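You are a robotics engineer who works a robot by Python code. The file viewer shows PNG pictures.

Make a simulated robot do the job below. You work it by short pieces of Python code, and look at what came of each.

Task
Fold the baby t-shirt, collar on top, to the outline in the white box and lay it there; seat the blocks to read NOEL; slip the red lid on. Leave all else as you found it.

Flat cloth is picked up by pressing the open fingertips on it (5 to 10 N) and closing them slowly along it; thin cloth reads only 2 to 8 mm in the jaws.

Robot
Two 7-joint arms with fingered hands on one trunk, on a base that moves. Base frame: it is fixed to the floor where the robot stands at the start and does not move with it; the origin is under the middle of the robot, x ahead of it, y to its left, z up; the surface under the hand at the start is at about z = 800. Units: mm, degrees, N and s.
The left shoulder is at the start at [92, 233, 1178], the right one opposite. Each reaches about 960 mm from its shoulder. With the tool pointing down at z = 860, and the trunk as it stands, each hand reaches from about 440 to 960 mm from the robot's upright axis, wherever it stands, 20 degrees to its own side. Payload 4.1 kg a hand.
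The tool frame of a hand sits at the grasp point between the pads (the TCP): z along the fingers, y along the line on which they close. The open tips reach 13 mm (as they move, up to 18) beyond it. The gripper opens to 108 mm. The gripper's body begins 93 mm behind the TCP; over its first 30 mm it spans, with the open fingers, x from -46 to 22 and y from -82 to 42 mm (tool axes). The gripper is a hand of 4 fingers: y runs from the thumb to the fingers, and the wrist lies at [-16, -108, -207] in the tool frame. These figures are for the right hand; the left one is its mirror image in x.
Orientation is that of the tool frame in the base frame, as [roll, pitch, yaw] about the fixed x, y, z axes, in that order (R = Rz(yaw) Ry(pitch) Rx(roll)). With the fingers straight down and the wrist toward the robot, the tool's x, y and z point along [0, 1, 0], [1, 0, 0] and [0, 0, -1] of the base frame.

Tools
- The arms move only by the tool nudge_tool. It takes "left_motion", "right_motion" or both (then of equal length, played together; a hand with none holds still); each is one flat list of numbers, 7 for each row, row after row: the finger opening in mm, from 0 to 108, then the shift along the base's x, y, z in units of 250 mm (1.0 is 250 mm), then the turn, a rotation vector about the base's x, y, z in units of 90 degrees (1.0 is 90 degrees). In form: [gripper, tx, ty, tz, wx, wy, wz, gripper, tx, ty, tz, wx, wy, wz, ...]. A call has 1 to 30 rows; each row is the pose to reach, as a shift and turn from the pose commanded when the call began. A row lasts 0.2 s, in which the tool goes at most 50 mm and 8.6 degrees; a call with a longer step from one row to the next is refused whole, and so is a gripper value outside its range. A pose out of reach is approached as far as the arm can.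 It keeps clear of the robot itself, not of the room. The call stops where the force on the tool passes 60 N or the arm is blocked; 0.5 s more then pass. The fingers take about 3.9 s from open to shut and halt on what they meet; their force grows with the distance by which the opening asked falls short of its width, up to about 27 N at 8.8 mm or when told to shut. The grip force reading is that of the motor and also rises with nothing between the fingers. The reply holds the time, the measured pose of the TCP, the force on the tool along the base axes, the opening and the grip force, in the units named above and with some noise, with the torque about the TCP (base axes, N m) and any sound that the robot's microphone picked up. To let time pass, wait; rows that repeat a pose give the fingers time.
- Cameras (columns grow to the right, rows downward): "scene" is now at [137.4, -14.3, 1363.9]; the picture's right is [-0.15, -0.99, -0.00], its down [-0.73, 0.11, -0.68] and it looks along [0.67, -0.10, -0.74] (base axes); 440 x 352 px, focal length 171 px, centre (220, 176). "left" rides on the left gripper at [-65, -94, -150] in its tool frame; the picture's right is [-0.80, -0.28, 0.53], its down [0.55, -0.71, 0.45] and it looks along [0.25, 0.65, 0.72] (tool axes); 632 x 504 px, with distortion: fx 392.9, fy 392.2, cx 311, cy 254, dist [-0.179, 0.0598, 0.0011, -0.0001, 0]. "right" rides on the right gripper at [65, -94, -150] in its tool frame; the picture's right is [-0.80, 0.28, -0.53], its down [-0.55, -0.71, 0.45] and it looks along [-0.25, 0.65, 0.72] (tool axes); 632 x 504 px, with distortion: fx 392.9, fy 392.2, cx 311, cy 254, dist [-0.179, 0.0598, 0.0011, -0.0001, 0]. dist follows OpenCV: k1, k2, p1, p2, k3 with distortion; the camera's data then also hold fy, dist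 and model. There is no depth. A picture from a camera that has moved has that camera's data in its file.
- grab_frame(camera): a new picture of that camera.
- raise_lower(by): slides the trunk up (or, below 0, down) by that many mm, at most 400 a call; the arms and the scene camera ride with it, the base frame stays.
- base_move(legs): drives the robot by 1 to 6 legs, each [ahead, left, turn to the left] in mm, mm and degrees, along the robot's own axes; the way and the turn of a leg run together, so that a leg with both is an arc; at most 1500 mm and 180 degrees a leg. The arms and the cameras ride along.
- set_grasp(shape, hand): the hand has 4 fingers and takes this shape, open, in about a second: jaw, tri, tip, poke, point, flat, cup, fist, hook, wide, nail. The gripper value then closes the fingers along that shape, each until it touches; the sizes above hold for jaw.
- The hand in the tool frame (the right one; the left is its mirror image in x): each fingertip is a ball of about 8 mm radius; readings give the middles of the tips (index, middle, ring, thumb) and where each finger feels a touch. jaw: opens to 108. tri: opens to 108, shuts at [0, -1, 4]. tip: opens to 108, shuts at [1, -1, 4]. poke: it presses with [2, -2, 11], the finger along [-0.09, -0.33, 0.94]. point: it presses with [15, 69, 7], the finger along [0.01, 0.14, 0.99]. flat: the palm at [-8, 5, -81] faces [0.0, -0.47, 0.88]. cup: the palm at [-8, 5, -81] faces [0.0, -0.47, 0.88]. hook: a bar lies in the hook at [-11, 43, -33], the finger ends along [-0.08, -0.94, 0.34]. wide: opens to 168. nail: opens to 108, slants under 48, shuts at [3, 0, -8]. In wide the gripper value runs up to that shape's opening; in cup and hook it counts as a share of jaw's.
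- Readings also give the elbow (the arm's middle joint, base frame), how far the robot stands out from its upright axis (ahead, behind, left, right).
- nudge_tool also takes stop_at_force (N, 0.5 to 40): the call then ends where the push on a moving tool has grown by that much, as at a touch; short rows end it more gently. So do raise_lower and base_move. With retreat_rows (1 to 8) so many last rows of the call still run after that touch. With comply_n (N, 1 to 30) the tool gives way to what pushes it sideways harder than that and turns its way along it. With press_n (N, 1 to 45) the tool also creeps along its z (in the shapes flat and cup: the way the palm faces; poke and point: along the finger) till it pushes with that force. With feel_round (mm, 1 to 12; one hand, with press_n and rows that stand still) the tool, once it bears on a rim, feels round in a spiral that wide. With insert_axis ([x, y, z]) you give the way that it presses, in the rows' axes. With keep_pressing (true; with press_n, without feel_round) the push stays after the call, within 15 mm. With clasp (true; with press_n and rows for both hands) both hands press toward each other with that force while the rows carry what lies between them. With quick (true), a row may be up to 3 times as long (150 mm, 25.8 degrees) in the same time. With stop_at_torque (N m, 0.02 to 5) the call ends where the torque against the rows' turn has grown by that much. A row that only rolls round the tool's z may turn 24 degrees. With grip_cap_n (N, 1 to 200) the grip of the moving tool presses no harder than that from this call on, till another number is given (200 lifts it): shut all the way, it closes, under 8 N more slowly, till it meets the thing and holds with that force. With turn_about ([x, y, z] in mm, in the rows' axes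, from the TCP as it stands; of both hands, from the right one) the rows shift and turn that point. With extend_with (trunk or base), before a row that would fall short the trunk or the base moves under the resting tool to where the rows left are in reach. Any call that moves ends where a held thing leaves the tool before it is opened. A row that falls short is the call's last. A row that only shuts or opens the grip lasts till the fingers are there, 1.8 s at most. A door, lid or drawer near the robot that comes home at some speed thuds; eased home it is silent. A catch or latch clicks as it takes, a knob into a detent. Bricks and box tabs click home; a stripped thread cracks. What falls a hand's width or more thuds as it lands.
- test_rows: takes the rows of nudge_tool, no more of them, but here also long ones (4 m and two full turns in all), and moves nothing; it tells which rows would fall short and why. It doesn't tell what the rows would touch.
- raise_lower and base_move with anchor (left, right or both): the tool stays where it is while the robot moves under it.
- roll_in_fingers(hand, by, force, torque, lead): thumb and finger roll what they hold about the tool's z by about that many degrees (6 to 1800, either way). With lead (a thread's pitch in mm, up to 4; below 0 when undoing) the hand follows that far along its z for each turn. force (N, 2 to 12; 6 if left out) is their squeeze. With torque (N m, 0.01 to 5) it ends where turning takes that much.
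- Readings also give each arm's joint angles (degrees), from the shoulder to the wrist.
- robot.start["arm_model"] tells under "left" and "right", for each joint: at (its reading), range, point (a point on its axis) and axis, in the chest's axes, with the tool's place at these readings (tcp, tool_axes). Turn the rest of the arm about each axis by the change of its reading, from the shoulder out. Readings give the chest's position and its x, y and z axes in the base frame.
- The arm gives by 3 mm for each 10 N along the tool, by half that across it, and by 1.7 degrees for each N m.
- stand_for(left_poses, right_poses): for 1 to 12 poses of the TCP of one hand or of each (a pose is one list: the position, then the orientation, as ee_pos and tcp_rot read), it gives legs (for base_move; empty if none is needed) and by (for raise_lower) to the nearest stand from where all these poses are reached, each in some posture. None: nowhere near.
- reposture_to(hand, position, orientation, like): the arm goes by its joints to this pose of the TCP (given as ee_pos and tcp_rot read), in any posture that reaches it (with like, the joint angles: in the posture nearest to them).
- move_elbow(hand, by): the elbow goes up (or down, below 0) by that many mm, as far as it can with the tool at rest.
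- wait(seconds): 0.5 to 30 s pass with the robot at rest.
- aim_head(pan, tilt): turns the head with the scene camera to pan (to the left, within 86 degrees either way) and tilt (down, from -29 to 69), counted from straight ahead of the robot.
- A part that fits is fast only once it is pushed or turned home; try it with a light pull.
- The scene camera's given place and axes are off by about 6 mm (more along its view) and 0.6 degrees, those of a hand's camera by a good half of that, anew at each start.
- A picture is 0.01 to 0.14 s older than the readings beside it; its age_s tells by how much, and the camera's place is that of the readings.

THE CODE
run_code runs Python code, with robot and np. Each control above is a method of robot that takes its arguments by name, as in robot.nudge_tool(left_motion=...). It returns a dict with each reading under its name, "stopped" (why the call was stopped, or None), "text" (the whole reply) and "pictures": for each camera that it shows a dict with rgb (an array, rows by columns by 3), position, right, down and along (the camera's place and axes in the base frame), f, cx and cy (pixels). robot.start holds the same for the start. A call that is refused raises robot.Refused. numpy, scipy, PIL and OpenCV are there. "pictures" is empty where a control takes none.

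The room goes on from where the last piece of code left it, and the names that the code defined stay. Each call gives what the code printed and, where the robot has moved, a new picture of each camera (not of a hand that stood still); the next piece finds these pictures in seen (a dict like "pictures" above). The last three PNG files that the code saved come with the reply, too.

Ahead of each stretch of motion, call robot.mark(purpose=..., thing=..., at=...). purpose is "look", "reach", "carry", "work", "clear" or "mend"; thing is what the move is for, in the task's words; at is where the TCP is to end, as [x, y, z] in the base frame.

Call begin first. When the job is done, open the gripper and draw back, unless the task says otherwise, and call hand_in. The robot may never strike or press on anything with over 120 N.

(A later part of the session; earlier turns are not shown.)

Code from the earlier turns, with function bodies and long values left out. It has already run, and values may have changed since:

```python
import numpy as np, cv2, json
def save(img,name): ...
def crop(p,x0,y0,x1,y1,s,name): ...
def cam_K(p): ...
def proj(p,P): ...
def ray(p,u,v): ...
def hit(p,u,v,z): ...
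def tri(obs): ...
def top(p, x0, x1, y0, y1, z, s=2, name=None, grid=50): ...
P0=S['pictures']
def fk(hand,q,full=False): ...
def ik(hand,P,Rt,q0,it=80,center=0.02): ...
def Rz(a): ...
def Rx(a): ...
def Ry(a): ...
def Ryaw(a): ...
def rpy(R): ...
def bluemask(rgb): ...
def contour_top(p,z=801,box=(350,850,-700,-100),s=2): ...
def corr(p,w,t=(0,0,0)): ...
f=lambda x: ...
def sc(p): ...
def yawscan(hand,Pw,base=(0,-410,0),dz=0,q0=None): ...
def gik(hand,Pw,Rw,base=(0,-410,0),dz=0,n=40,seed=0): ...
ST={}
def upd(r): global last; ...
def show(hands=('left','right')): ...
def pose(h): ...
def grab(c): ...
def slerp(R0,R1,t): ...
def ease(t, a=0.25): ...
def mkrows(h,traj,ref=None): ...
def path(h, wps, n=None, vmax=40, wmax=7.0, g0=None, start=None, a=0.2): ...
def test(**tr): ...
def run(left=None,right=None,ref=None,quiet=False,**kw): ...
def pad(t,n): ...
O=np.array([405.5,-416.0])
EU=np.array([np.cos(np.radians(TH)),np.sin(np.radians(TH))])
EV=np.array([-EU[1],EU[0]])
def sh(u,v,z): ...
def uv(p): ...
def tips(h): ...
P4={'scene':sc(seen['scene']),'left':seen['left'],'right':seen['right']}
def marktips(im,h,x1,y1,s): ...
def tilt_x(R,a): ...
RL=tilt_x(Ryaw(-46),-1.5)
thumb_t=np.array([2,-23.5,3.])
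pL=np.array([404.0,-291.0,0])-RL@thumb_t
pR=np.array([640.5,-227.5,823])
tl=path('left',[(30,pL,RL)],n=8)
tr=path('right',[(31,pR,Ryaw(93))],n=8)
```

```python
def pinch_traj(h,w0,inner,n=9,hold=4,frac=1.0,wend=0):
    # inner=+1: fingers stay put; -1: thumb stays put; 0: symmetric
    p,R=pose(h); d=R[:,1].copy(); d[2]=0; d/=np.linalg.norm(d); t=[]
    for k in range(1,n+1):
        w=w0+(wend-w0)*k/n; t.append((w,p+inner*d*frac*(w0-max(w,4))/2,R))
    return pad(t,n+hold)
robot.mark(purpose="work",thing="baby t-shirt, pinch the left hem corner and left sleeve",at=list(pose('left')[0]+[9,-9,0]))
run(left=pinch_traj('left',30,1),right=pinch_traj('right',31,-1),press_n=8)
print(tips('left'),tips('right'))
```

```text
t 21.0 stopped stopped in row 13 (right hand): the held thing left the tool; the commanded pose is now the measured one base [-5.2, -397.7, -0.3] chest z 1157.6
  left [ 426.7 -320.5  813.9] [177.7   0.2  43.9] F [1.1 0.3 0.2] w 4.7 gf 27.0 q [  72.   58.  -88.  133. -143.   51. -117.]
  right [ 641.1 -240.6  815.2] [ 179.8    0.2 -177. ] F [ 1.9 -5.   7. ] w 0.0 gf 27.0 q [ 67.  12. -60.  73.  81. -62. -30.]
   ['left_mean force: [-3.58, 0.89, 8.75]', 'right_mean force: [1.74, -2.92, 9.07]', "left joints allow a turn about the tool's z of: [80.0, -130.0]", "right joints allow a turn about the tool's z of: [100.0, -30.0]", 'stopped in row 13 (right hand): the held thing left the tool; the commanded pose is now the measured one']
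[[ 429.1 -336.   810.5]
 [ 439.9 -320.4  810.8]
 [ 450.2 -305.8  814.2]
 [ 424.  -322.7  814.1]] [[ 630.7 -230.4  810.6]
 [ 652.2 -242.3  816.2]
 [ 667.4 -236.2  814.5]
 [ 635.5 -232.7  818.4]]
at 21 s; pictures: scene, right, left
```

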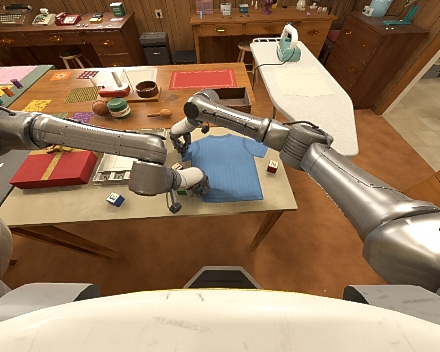

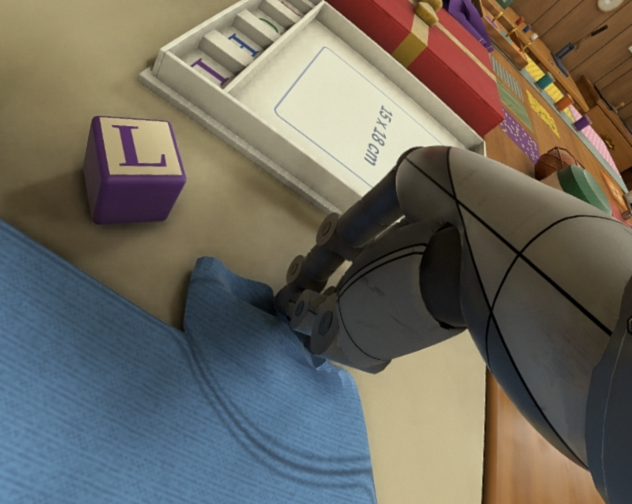

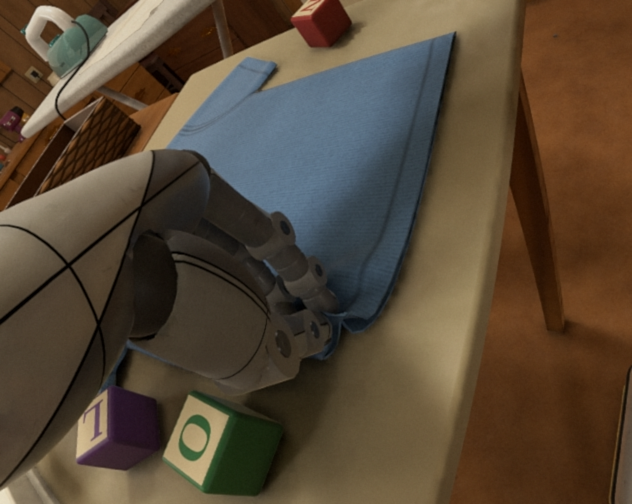

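```python
crop(seen['right'],170,200,410,420,5,'a.png')
crop(seen['left'],220,220,440,420,5,'b.png')
print(ST['left_fingertips'],ST['right_fingertips'])
```

```text
[[-9.0, 12.7, 3.9], [9.6, 9.0, 3.4], [27.1, 5.7, -0.2], [-3.5, -0.3, -0.2]] [[9.9, 10.7, 4.6], [-11.0, -2.3, -1.0], [-26.5, 3.0, 0.8], [5.2, 8.2, -3.2]]
at 21 s; pictures: a.png, b.png
```

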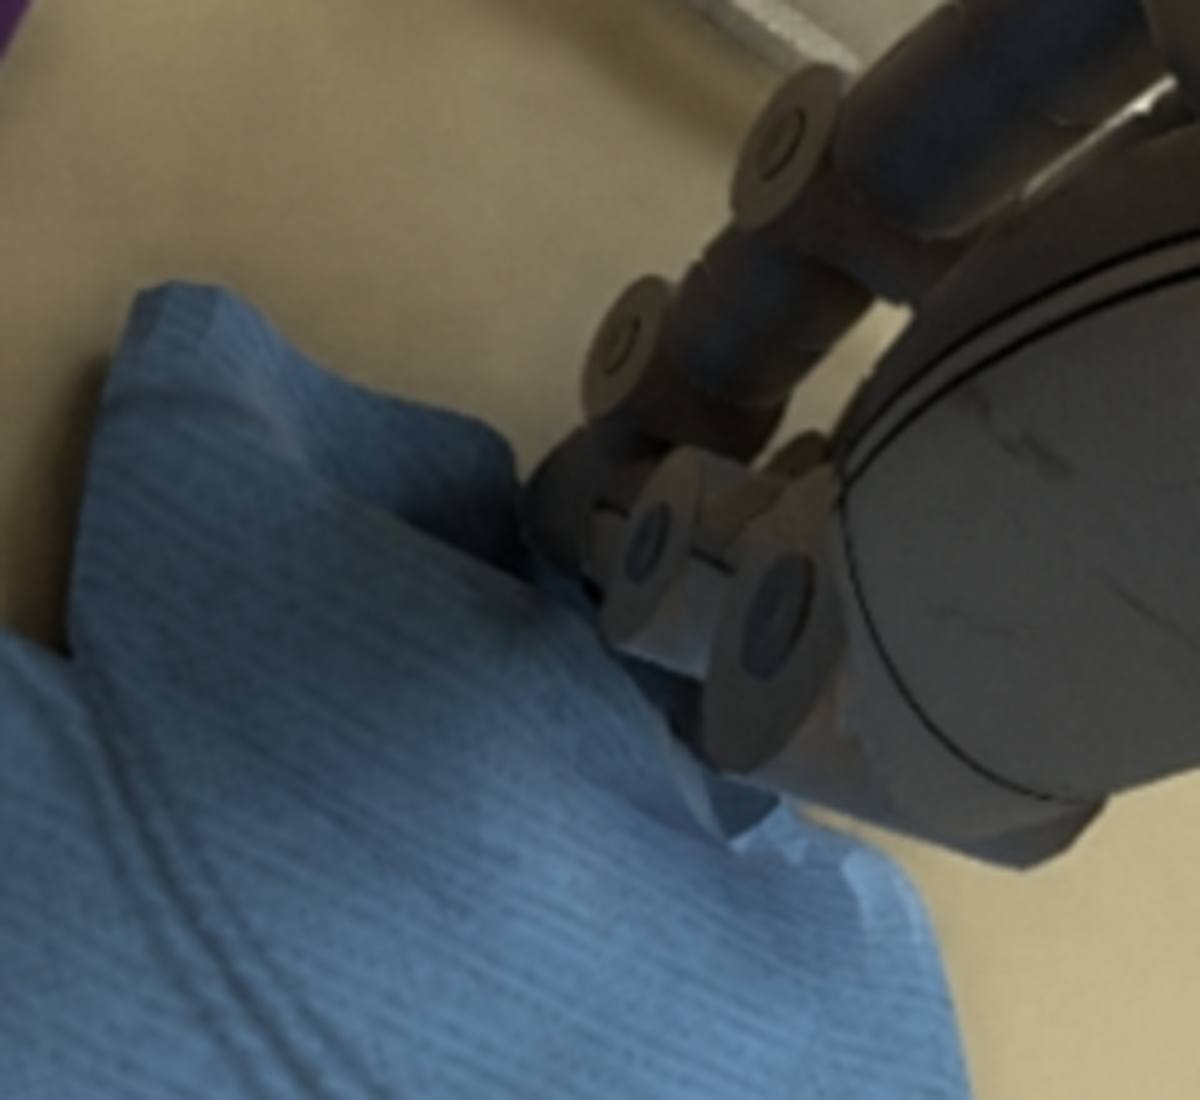

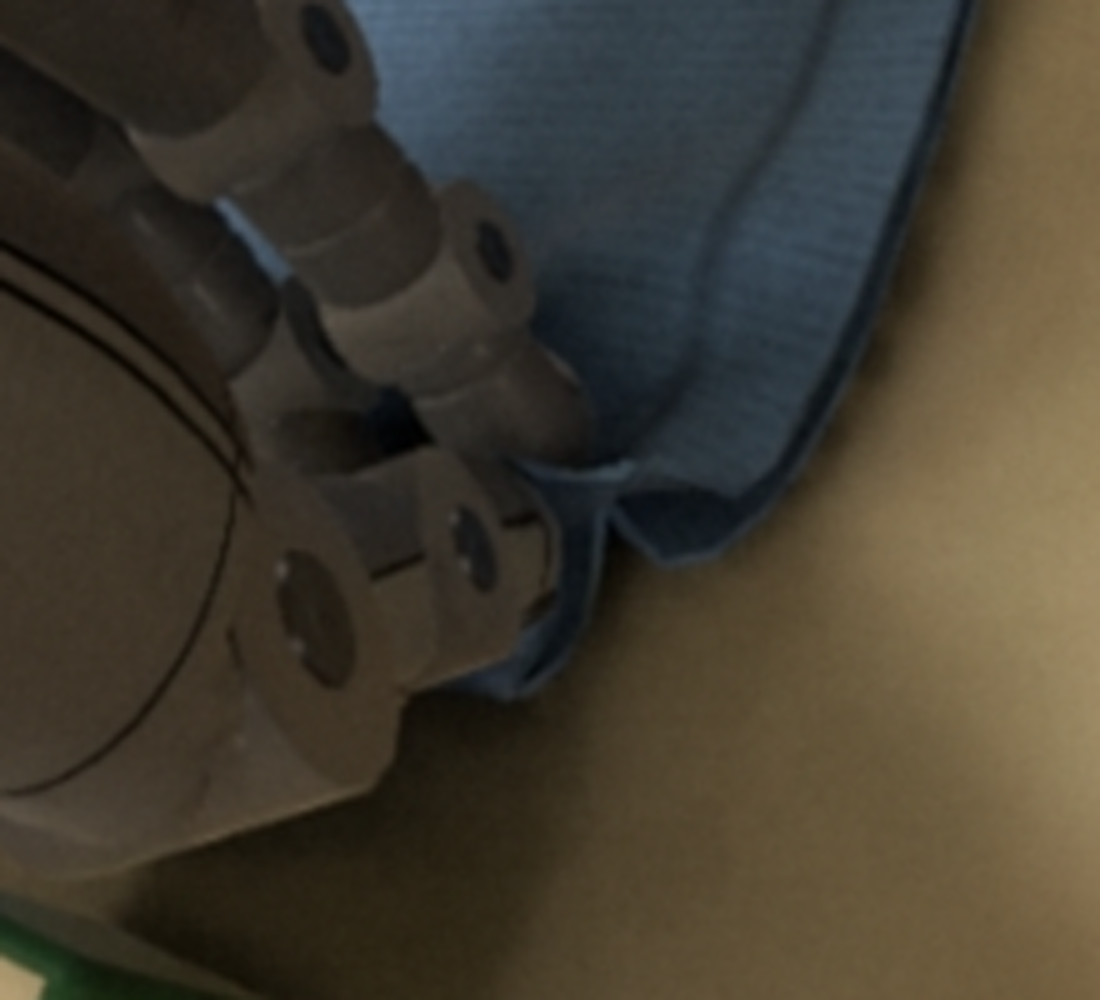

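```python
robot.mark(purpose="work",thing="baby t-shirt, fold the left side in",at=list(sh(26,42,822)))
tl=path('left',[(0,sh(26,83,834),Ryaw(-58))],n=7,g0=0); tr=path('right',[(0,sh(244,138,858),Ryaw(93))],n=7,g0=0)
run(left=tl,right=tr)
print(ST['left_fingertips'],ST['right_fingertips'])
```

```text
t 23.1 stopped None base [-5.3, -397.6, -0.3] chest z 1157.7
  left [ 428.  -331.5  832.9] [179.9   0.1  32.1] F [-0.3  0.9 -1.4] w 1.1 gf 27.4 q [  80.   58.  -94.  129. -130.   40. -132.]
  right [ 641.8 -264.9  855.5] [-180.     0.2 -177. ] F [ 1.2 -4.8  0.3] w 0.0 gf 3.1 q [ 68.  17. -57.  79.  82. -66. -27.]
   ["left joints allow a turn about the tool's z of: [20.0, -150.0]", "right joints allow a turn about the tool's z of: [80.0, -50.0]"]
[[-14.0, 8.5, 3.9], [10.4, 9.0, 3.8], [27.9, 4.4, 0.1], [-2.8, 1.5, -0.3]] [[11.0, 8.2, 6.0], [-9.2, 2.3, 3.1], [-26.5, 3.6, 0.0], [3.2, 0.0, -1.1]]
at 23 s; pictures: scene, right, left
```

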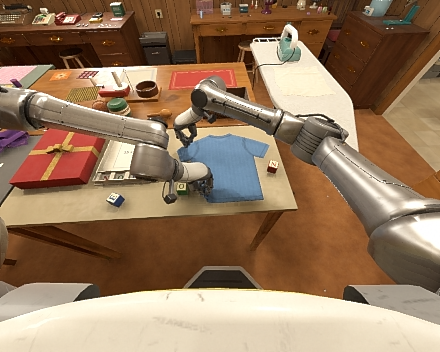

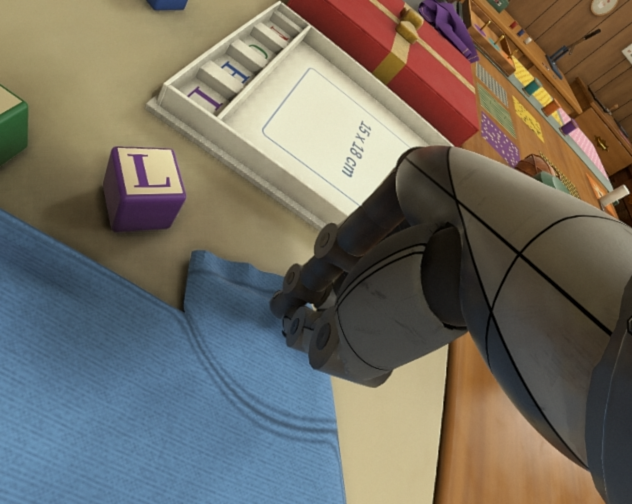

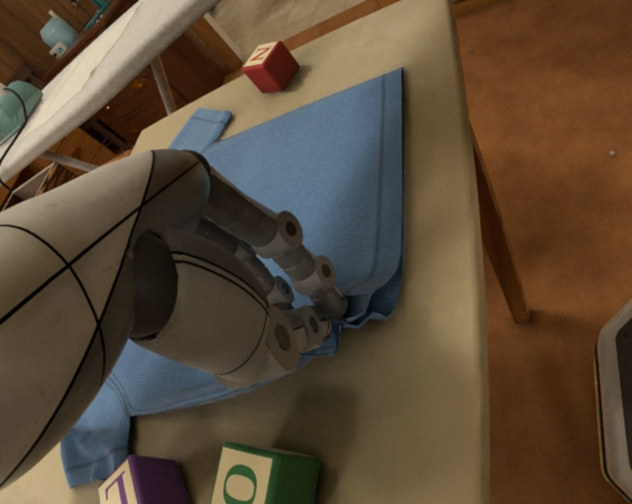

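```python
P5={'scene':sc(seen['scene']),'left':seen['left'],'right':seen['right']}
def bright(p,g=0.7):
    q=dict(p); q['rgb']=(255*(p['rgb']/255.)**g).astype(np.uint8); return q
crop(bright(seen['left']),230,220,430,400,6,'a.png')
save(marktips(top(P5['right'],480,740,-380,-140,803,4,None,20),'right',740,-140,4),'b.png')
top(bright(P5['left']),350,750,-650,-180,803,2.5,'c.png')
```

```text
at 23 s; pictures: a.png, b.png, c.png
```

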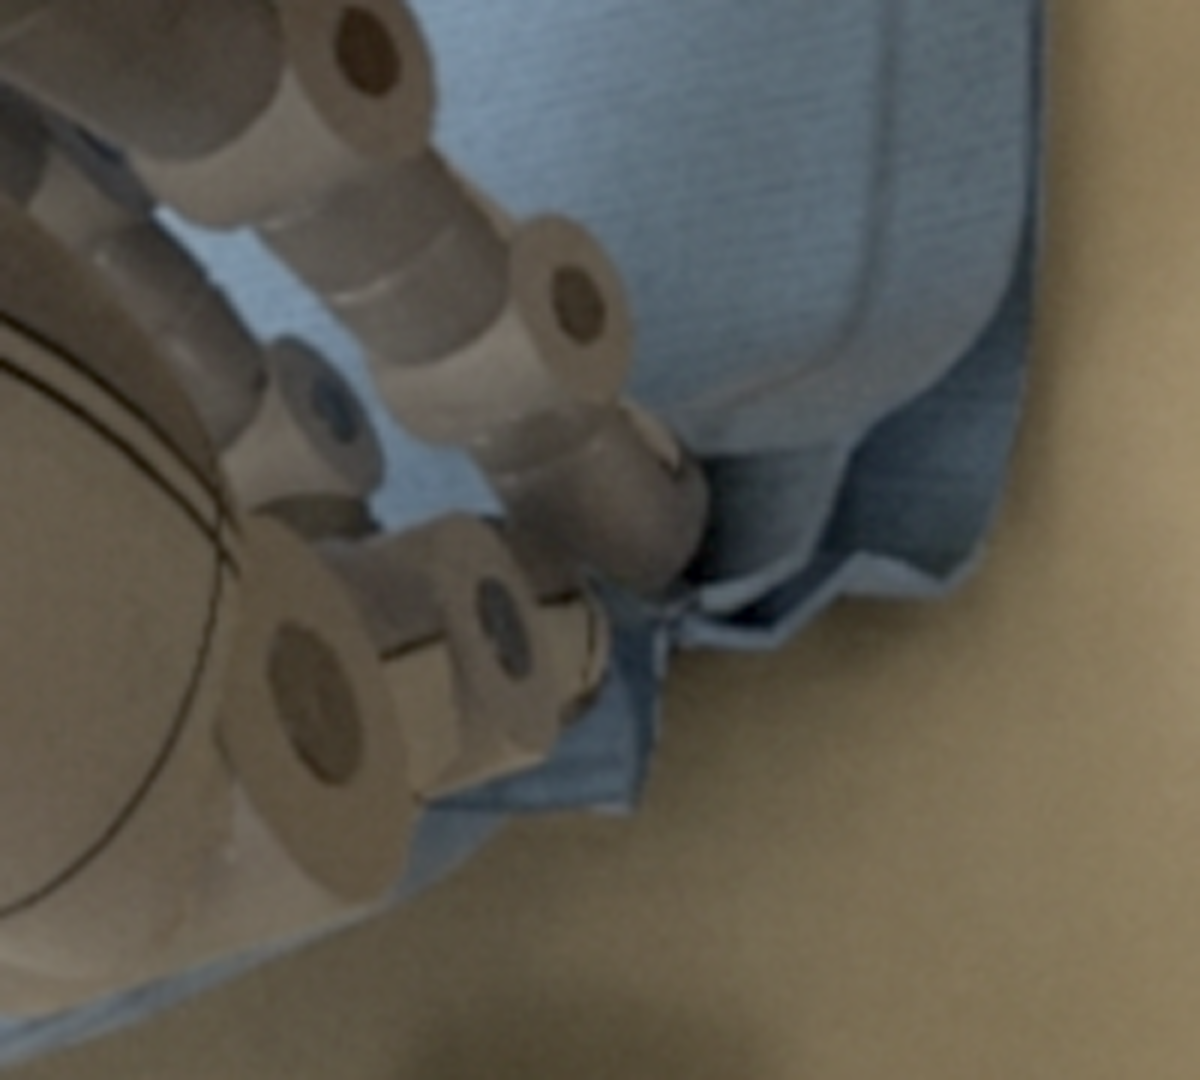

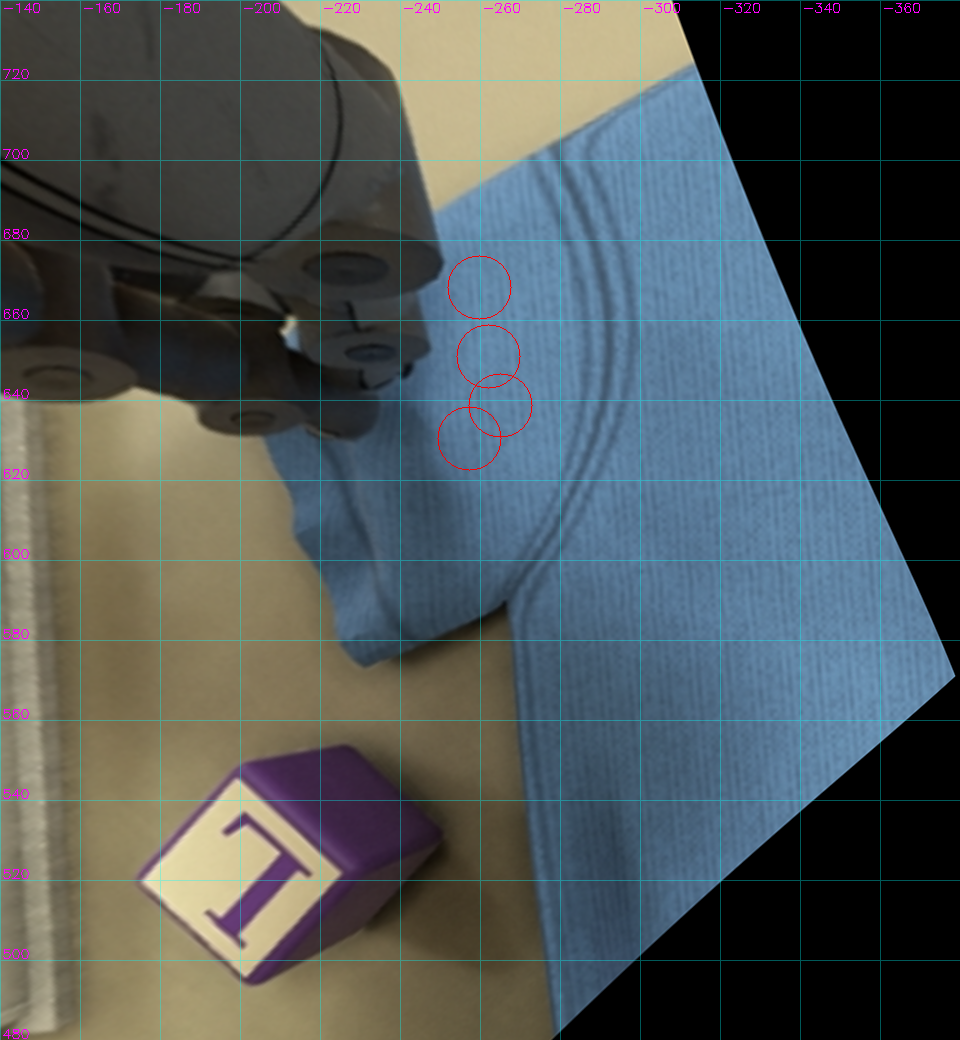

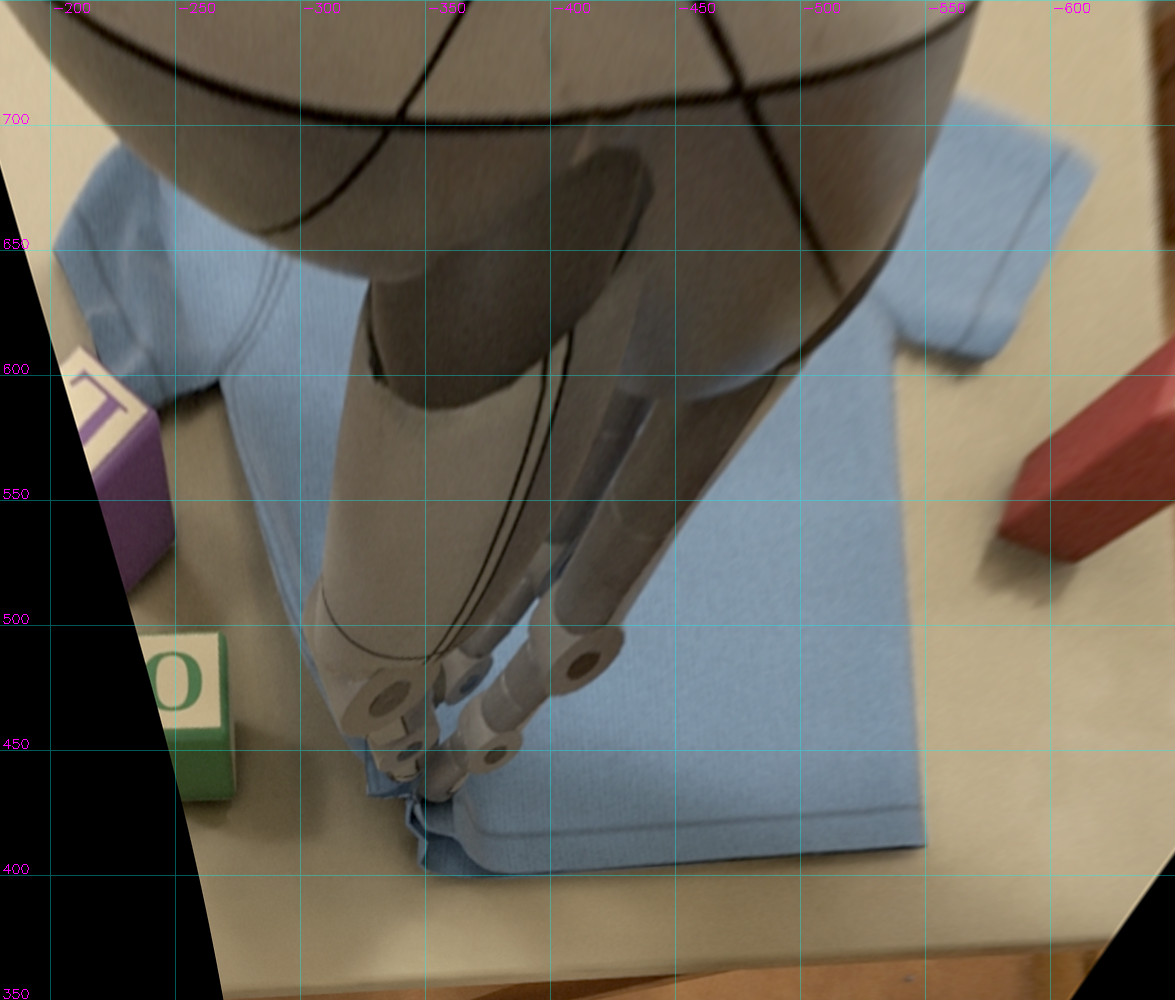

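```python
robot.mark(purpose="mend",thing="baby t-shirt, pinch the left sleeve again",at=[640,-240,814])
RR=tilt_x(Ryaw(93),-0.7); pR=np.array([639.5,-239.5,821])
tr=path('right',[(34,(640,-244,845),RR),(34,pR,RR)],n=8)
pl_,Rl_=pose('left')
run(left=[(0,pl_,Rl_)]*8,right=tr,grip_cap_n=9)
run(right=[(34,pR,RR)]*6,ref={'right':(pR,RR)},press_n=7)
print(tips('right'))
```

```text
t 25.2 stopped None base [-5.3, -397.6, -0.3] chest z 1157.7
  left [ 427.9 -331.7  832.8] [179.9   0.2  32.1] F [ 0.7  0.3 -1.5] w 0.0 gf 9.0 q [  80.   58.  -94.  129. -130.   40. -132.]
  right [ 639.4 -240.   820.8] [ 179.5   -0.4 -176.9] F [ 0.5 -3.7  1.4] w 34.6 gf 0.0 q [ 67.  12. -59.  74.  81. -63. -30.]
   ["left joints allow a turn about the tool's z of: [20.0, -140.0]", "right joints allow a turn about the tool's z of: [70.0, -40.0]"]
t 26.9 stopped None base [-5.3, -397.7, -0.3] chest z 1157.8
  right [ 639.4 -239.3  814.4] [ 179.6   -0.3 -176.9] F [ 0.5 -5.7  7. ] w 34.9 gf 0.1 q [ 67.  12. -59.  73.  81. -63. -30.]
   ['left_mean force: [0.75, 0.55, -1.53]', 'right_mean force: [0.86, -4.46, 3.0]', "right joints allow a turn about the tool's z of: [60.0, -30.0]"]
[[ 630.3 -215.1  809.9]
 [ 648.3 -215.3  810.1]
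 [ 664.4 -212.2  814.4]
 [ 643.4 -265.4  810.8]]
at 27 s; pictures: scene, right
```

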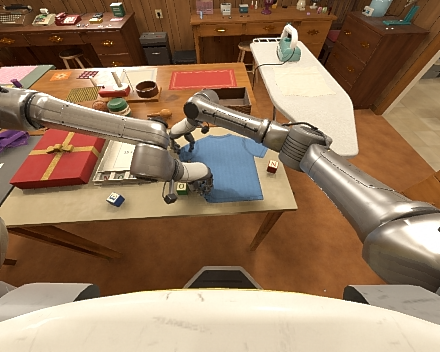

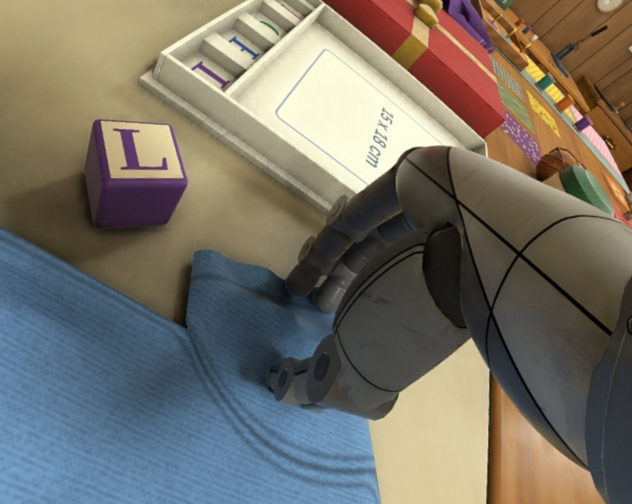

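```python
run(right=pinch_traj('right',34,-1,n=10,hold=3),press_n=7,grip_cap_n=9)
print(ST['left_fingertips'],ST['right_fingertips'],ST['left_width'],ST['left_finger_force'])
crop(bright(grab('right')),170,200,410,420,5,'a.png')
crop(bright(grab('left')),230,220,430,400,6,'b.png')
```

```text
t 30.1 stopped None base [-5.3, -397.7, -0.3] chest z 1157.7
  right [ 640.2 -253.7  813.6] [ 179.3   -0.4 -176.9] F [ 1.5 -3.2  6.7] w 9.0 gf 9.2 q [ 66.  14. -58.  75.  81. -63. -31.]
   ['left_mean force: [0.24, 0.63, -1.39]', 'right_mean force: [0.59, -2.94, 7.55]', "right joints allow a turn about the tool's z of: [70.0, -40.0]"]
[[-9.3, 11.3, 4.9], [9.7, 7.2, 4.6], [26.8, 3.1, 0.4], [-3.5, 0.1, 1.0]] [[8.4, 11.2, 2.4], [-10.6, 10.4, 2.8], [-27.0, 7.6, 0.1], [1.9, -5.8, 1.5]] 0.0 9.5
at 30 s; pictures: scene, right, a.png, b.png
```

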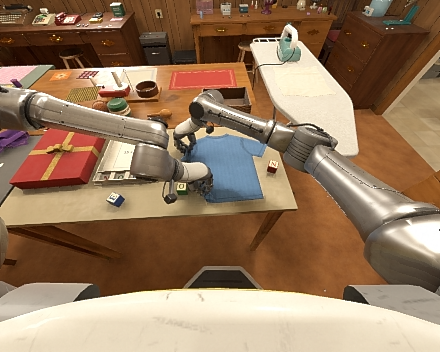

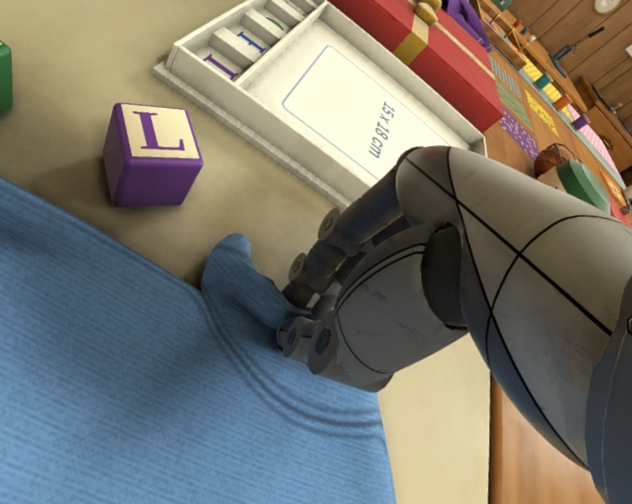

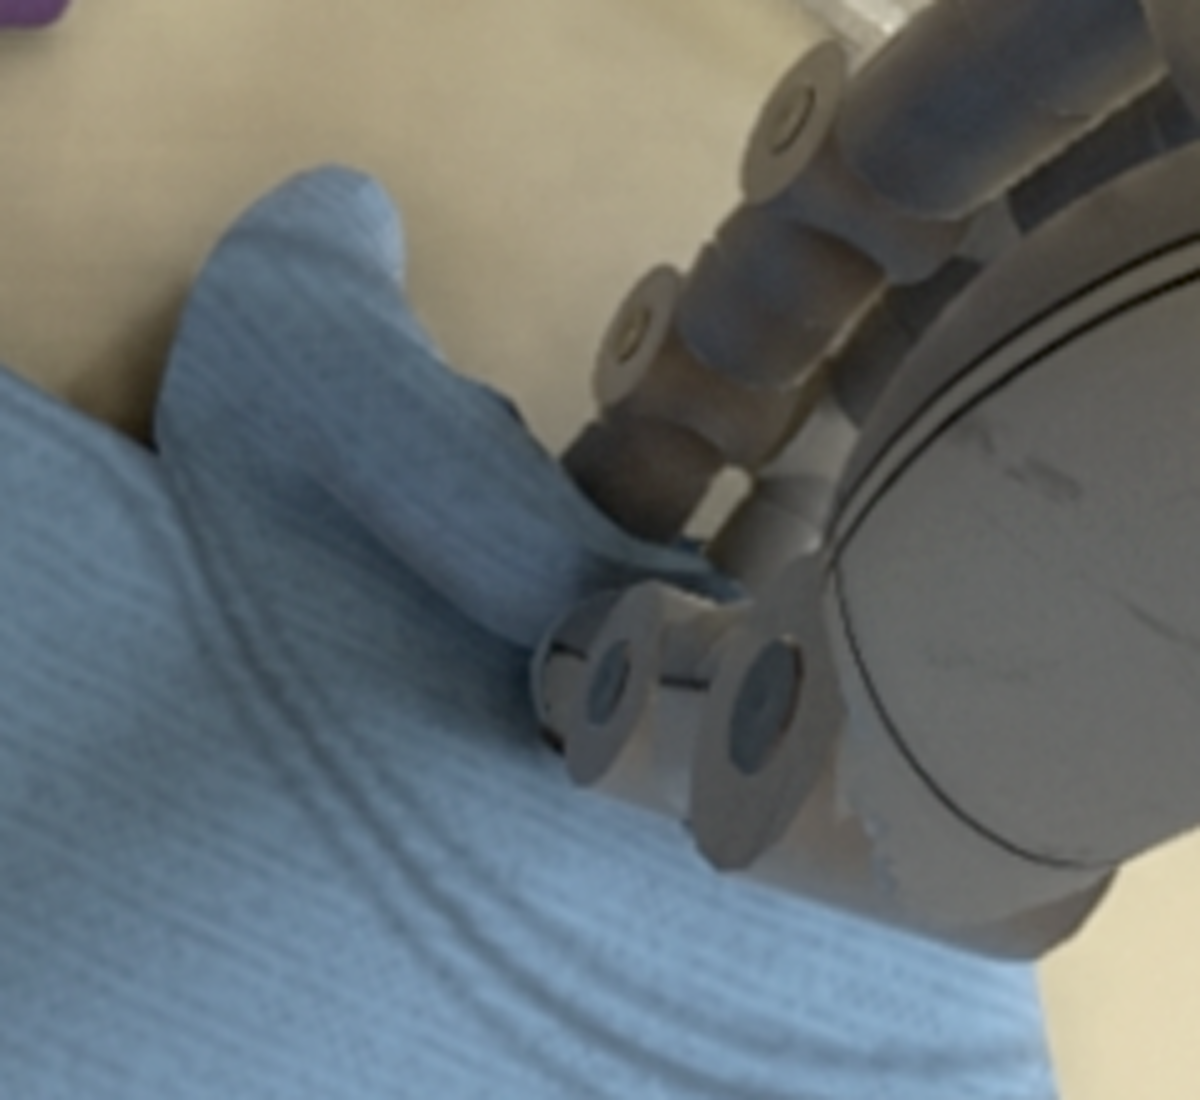

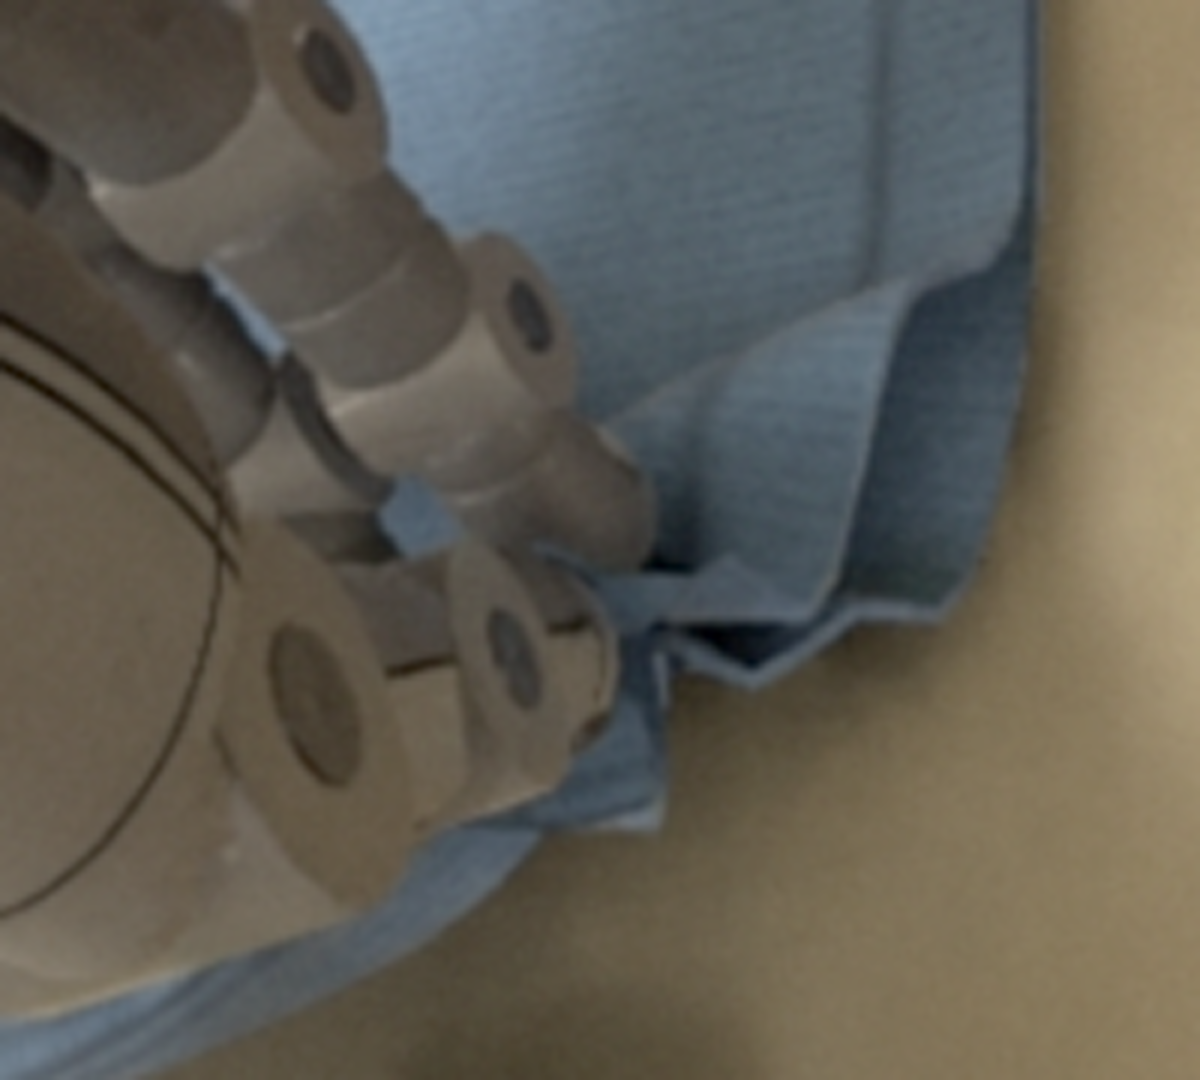

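```python
robot.mark(purpose="work",thing="baby t-shirt, fold the left side in",at=list(sh(24,42,824)))
n=18; tl=[];tr=[]
for k in range(1,n+1):
    t=float(ease(k/n,0.15)); a=np.pi*t
    v=74.5+74.5*np.cos(a); z=814+(826-814)*t+58*np.sin(a)**0.9 if t<1 else 826
    tr.append((0,sh(243,v,z),Ryaw(93)))
    s=np.clip((t-0.25)/0.75,0,1)
    tl.append((0,sh(26-2*s,83+(42-83)*(0.5-0.5*np.cos(np.pi*s)),833+(824-833)*s+9*np.sin(np.pi*s)),Ryaw(-58-18*s)))
run(left=tl,right=tr)
print(ST['left_fingertips'],ST['right_fingertips'])
```

```text
t 35.2 stopped None base [-5.3, -397.7, -0.3] chest z 1157.7
  left [ 427.4 -372.9  823.9] [-179.9   -0.3   14. ] F [1.4 0.  0.8] w 0.0 gf 8.8 q [  89.   50. -104.  120. -116.   25. -155.]
  right [ 648.  -403.2  823.3] [ 179.8    0.1 -176.9] F [ 1.1 -4.5 -1. ] w 6.8 gf 9.0 q [ 59.  31. -53.  88.  86. -68. -36.]
   ["left joints allow a turn about the tool's z of: [0.0, -360.0]", "right joints allow a turn about the tool's z of: [130.0, -140.0]"]
[[-10.3, 11.9, 5.1], [9.7, 7.2, 4.6], [26.8, 3.1, 0.4], [-3.5, 0.1, 1.0]] [[9.0, 9.8, 4.4], [-9.7, 10.2, 2.8], [-27.4, 6.0, 0.3], [2.2, -6.2, 1.6]]
at 35 s; pictures: scene, right, left
```

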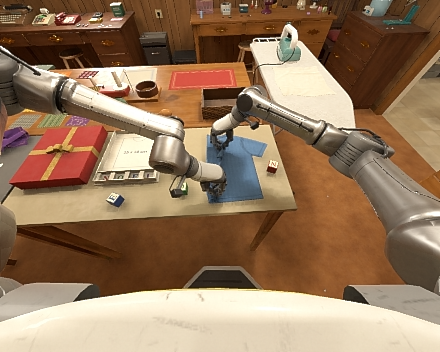

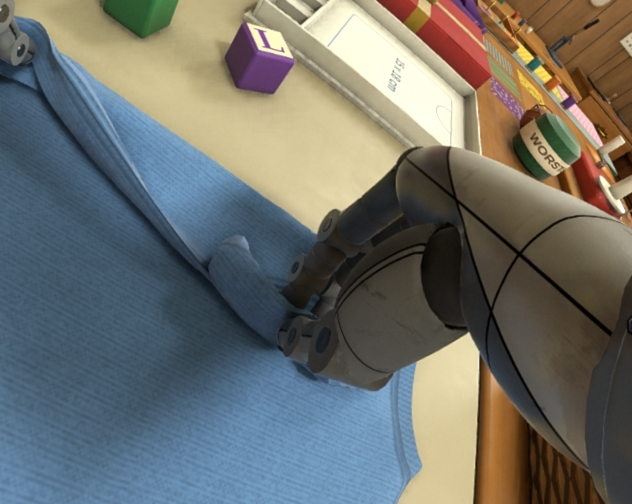

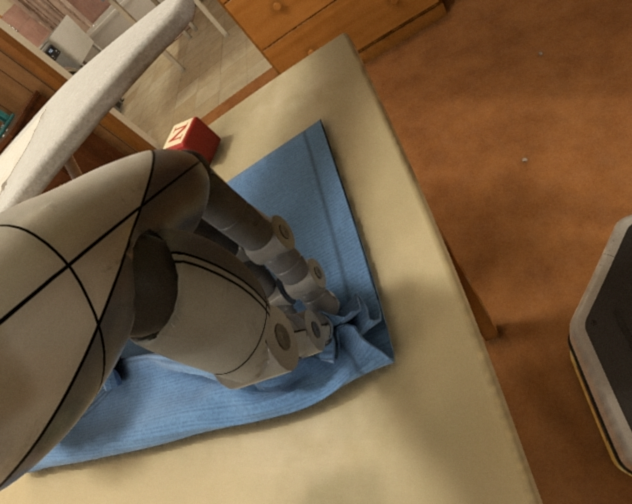

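```python
def topsh(p,z=804,s=2.5,name=None,ur=(-40,390),vr=(-240,200),lines=(75,-75),g=0.8):
    us=ur[1]-np.arange(int((ur[1]-ur[0])*s))/s; vs=vr[1]-np.arange(int((vr[1]-vr[0])*s))/s
    U_,V_=np.meshgrid(us,vs,indexing='ij'); XY=O+U_[...,None]*EU+V_[...,None]*EV
    q=proj(p,np.concatenate([XY,np.full(U_.shape+(1,),z)],-1)).astype(np.float32)
    im=cv2.remap(np.ascontiguousarray(bright(p,g)['rgb']),q[...,0],q[...,1],cv2.INTER_CUBIC); ov=im.copy()
    for u in range(-100,500,50): r=int((ur[1]-u)*s); cv2.line(ov,(0,r),(im.shape[1],r),(0,255,255),1)
    for v in range(-300,600,50): c=int((vr[1]-v)*s); cv2.line(ov,(c,0),(c,im.shape[0]),(0,255,255),1)
    for v in lines: c=int((vr[1]-v)*s); cv2.line(ov,(c,0),(c,im.shape[0]),(255,0,0),2)
    im=cv2.addWeighted(ov,0.3,im,0.7,0)
    for u in range(-100,500,50): cv2.putText(im,str(u),(2,int((ur[1]-u)*s)-2),0,0.45,(255,0,255),1)
    for v in range(-300,600,50): cv2.putText(im,str(v),(int((vr[1]-v)*s)+2,12),0,0.45,(255,0,255),1)
    if name: save(im,name)
    return im
save(np.hstack([topsh(seen['left'],806,2.2,vr=(-150,140)),topsh(seen['right'],806,2.2,vr=(-150,140))]),'a.png')
crop(bright(seen['left']),200,240,440,440,5,'b.png')
crop(bright(seen['right']),0,0,440,440,2.5,'c.png')
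```

```text
at 35 s; pictures: a.png, b.png, c.png
```

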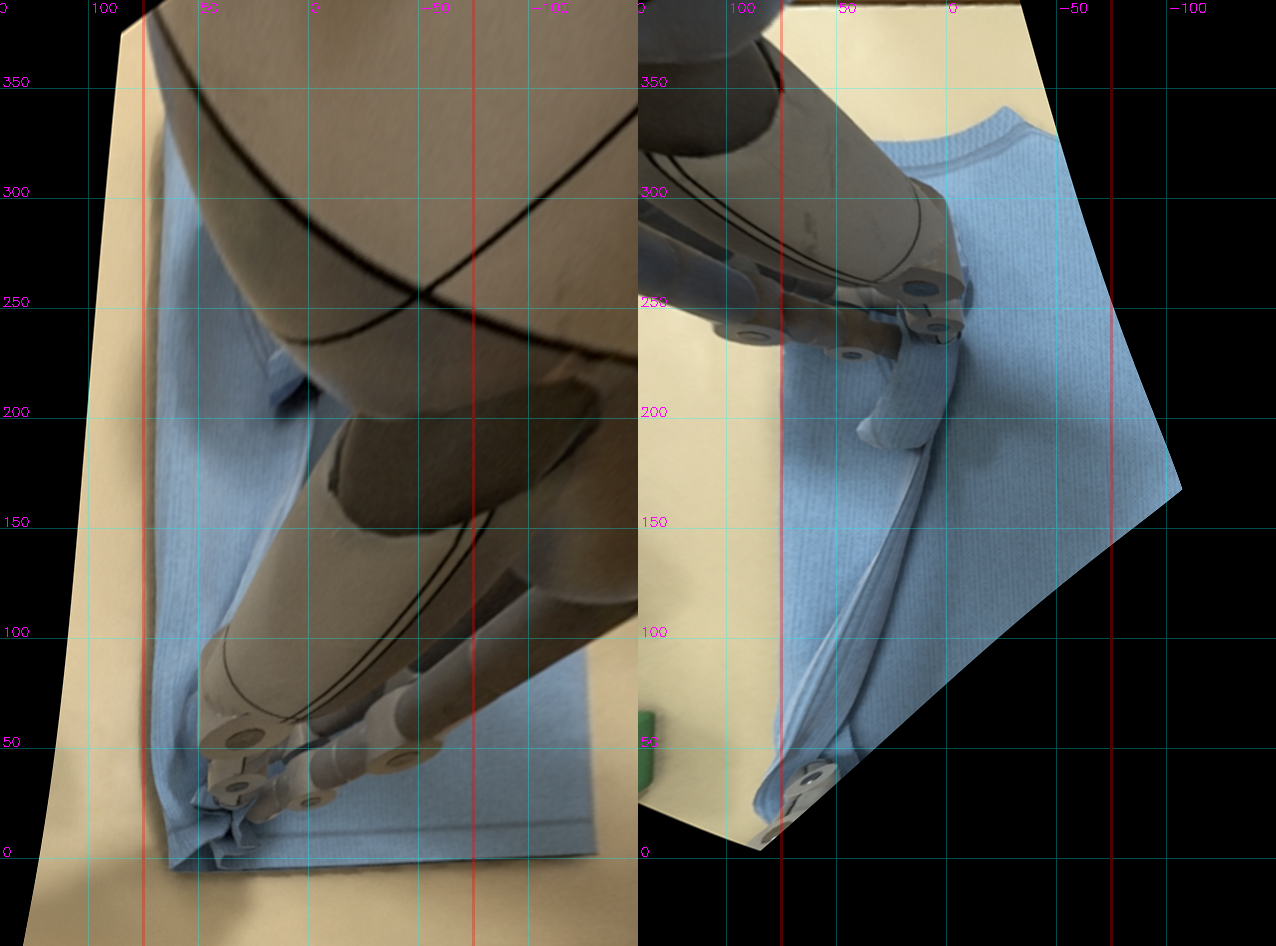

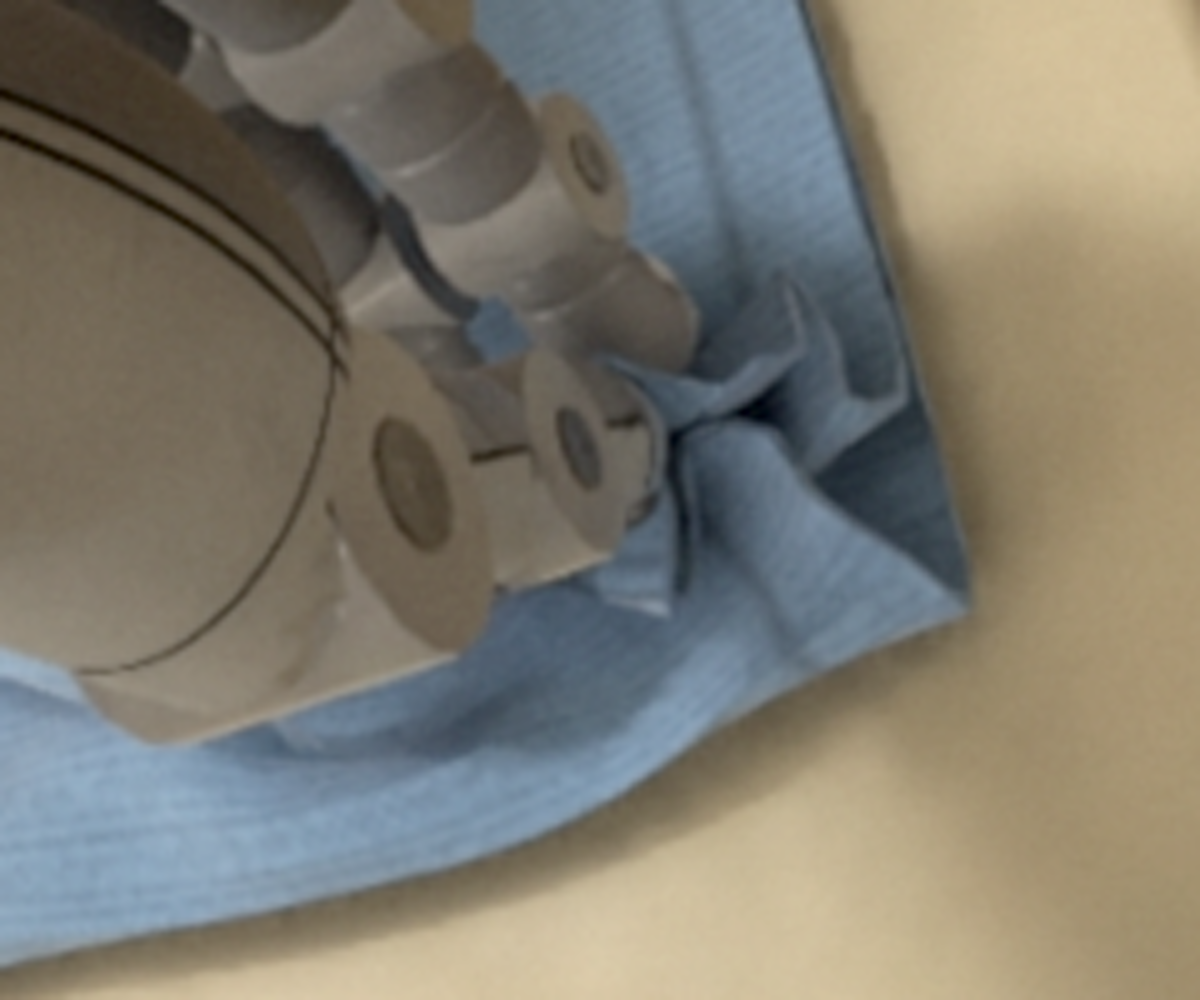

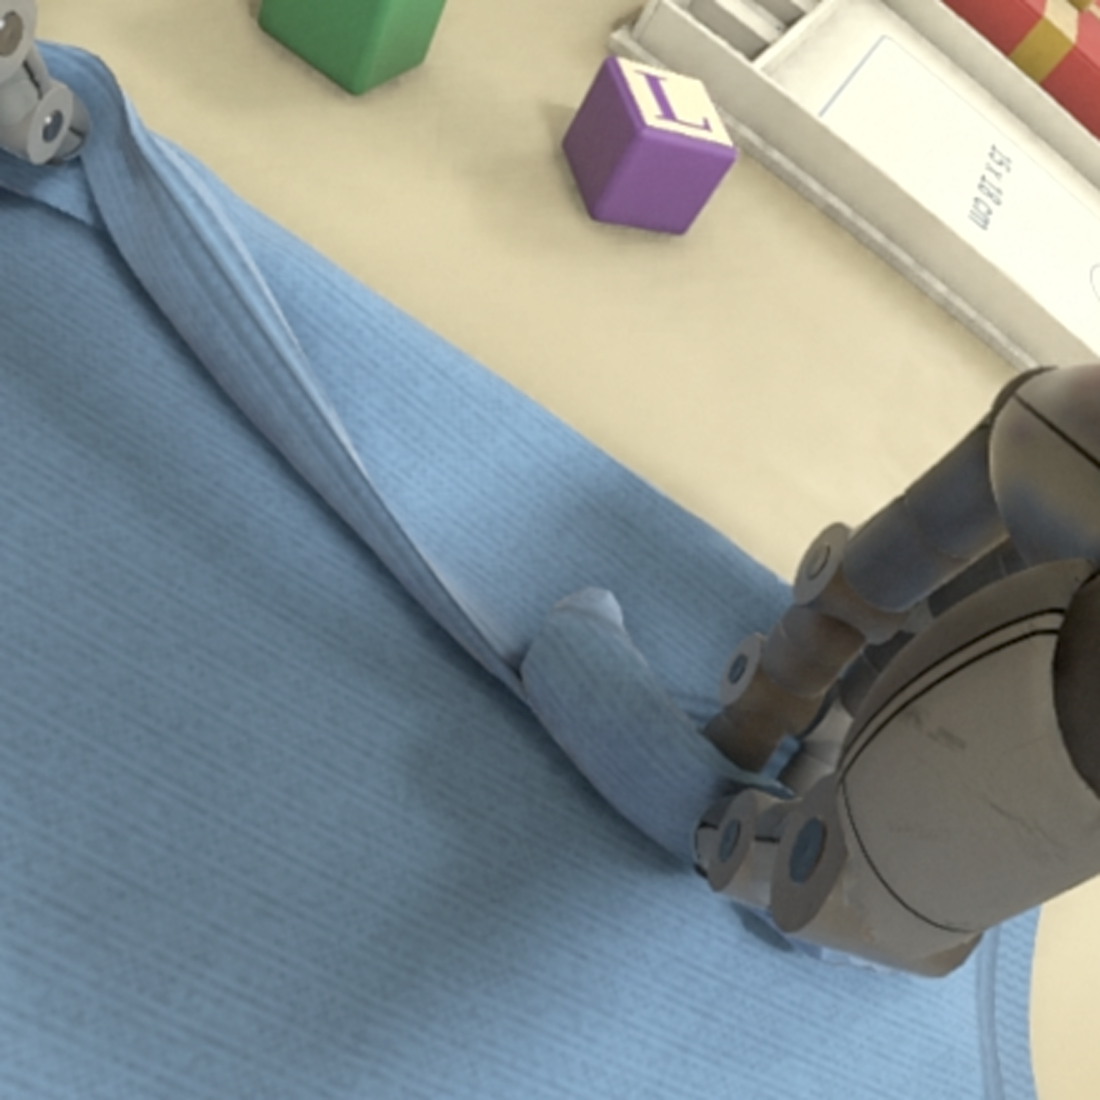

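```python
topsh(sc(seen['scene']),803,2.2,'a.png',vr=(-260,200))
print(uv(hit(seen['right'],421,466,803)))
```

```text
[344.5 -25.5]
at 35 s; pictures: a.png
```

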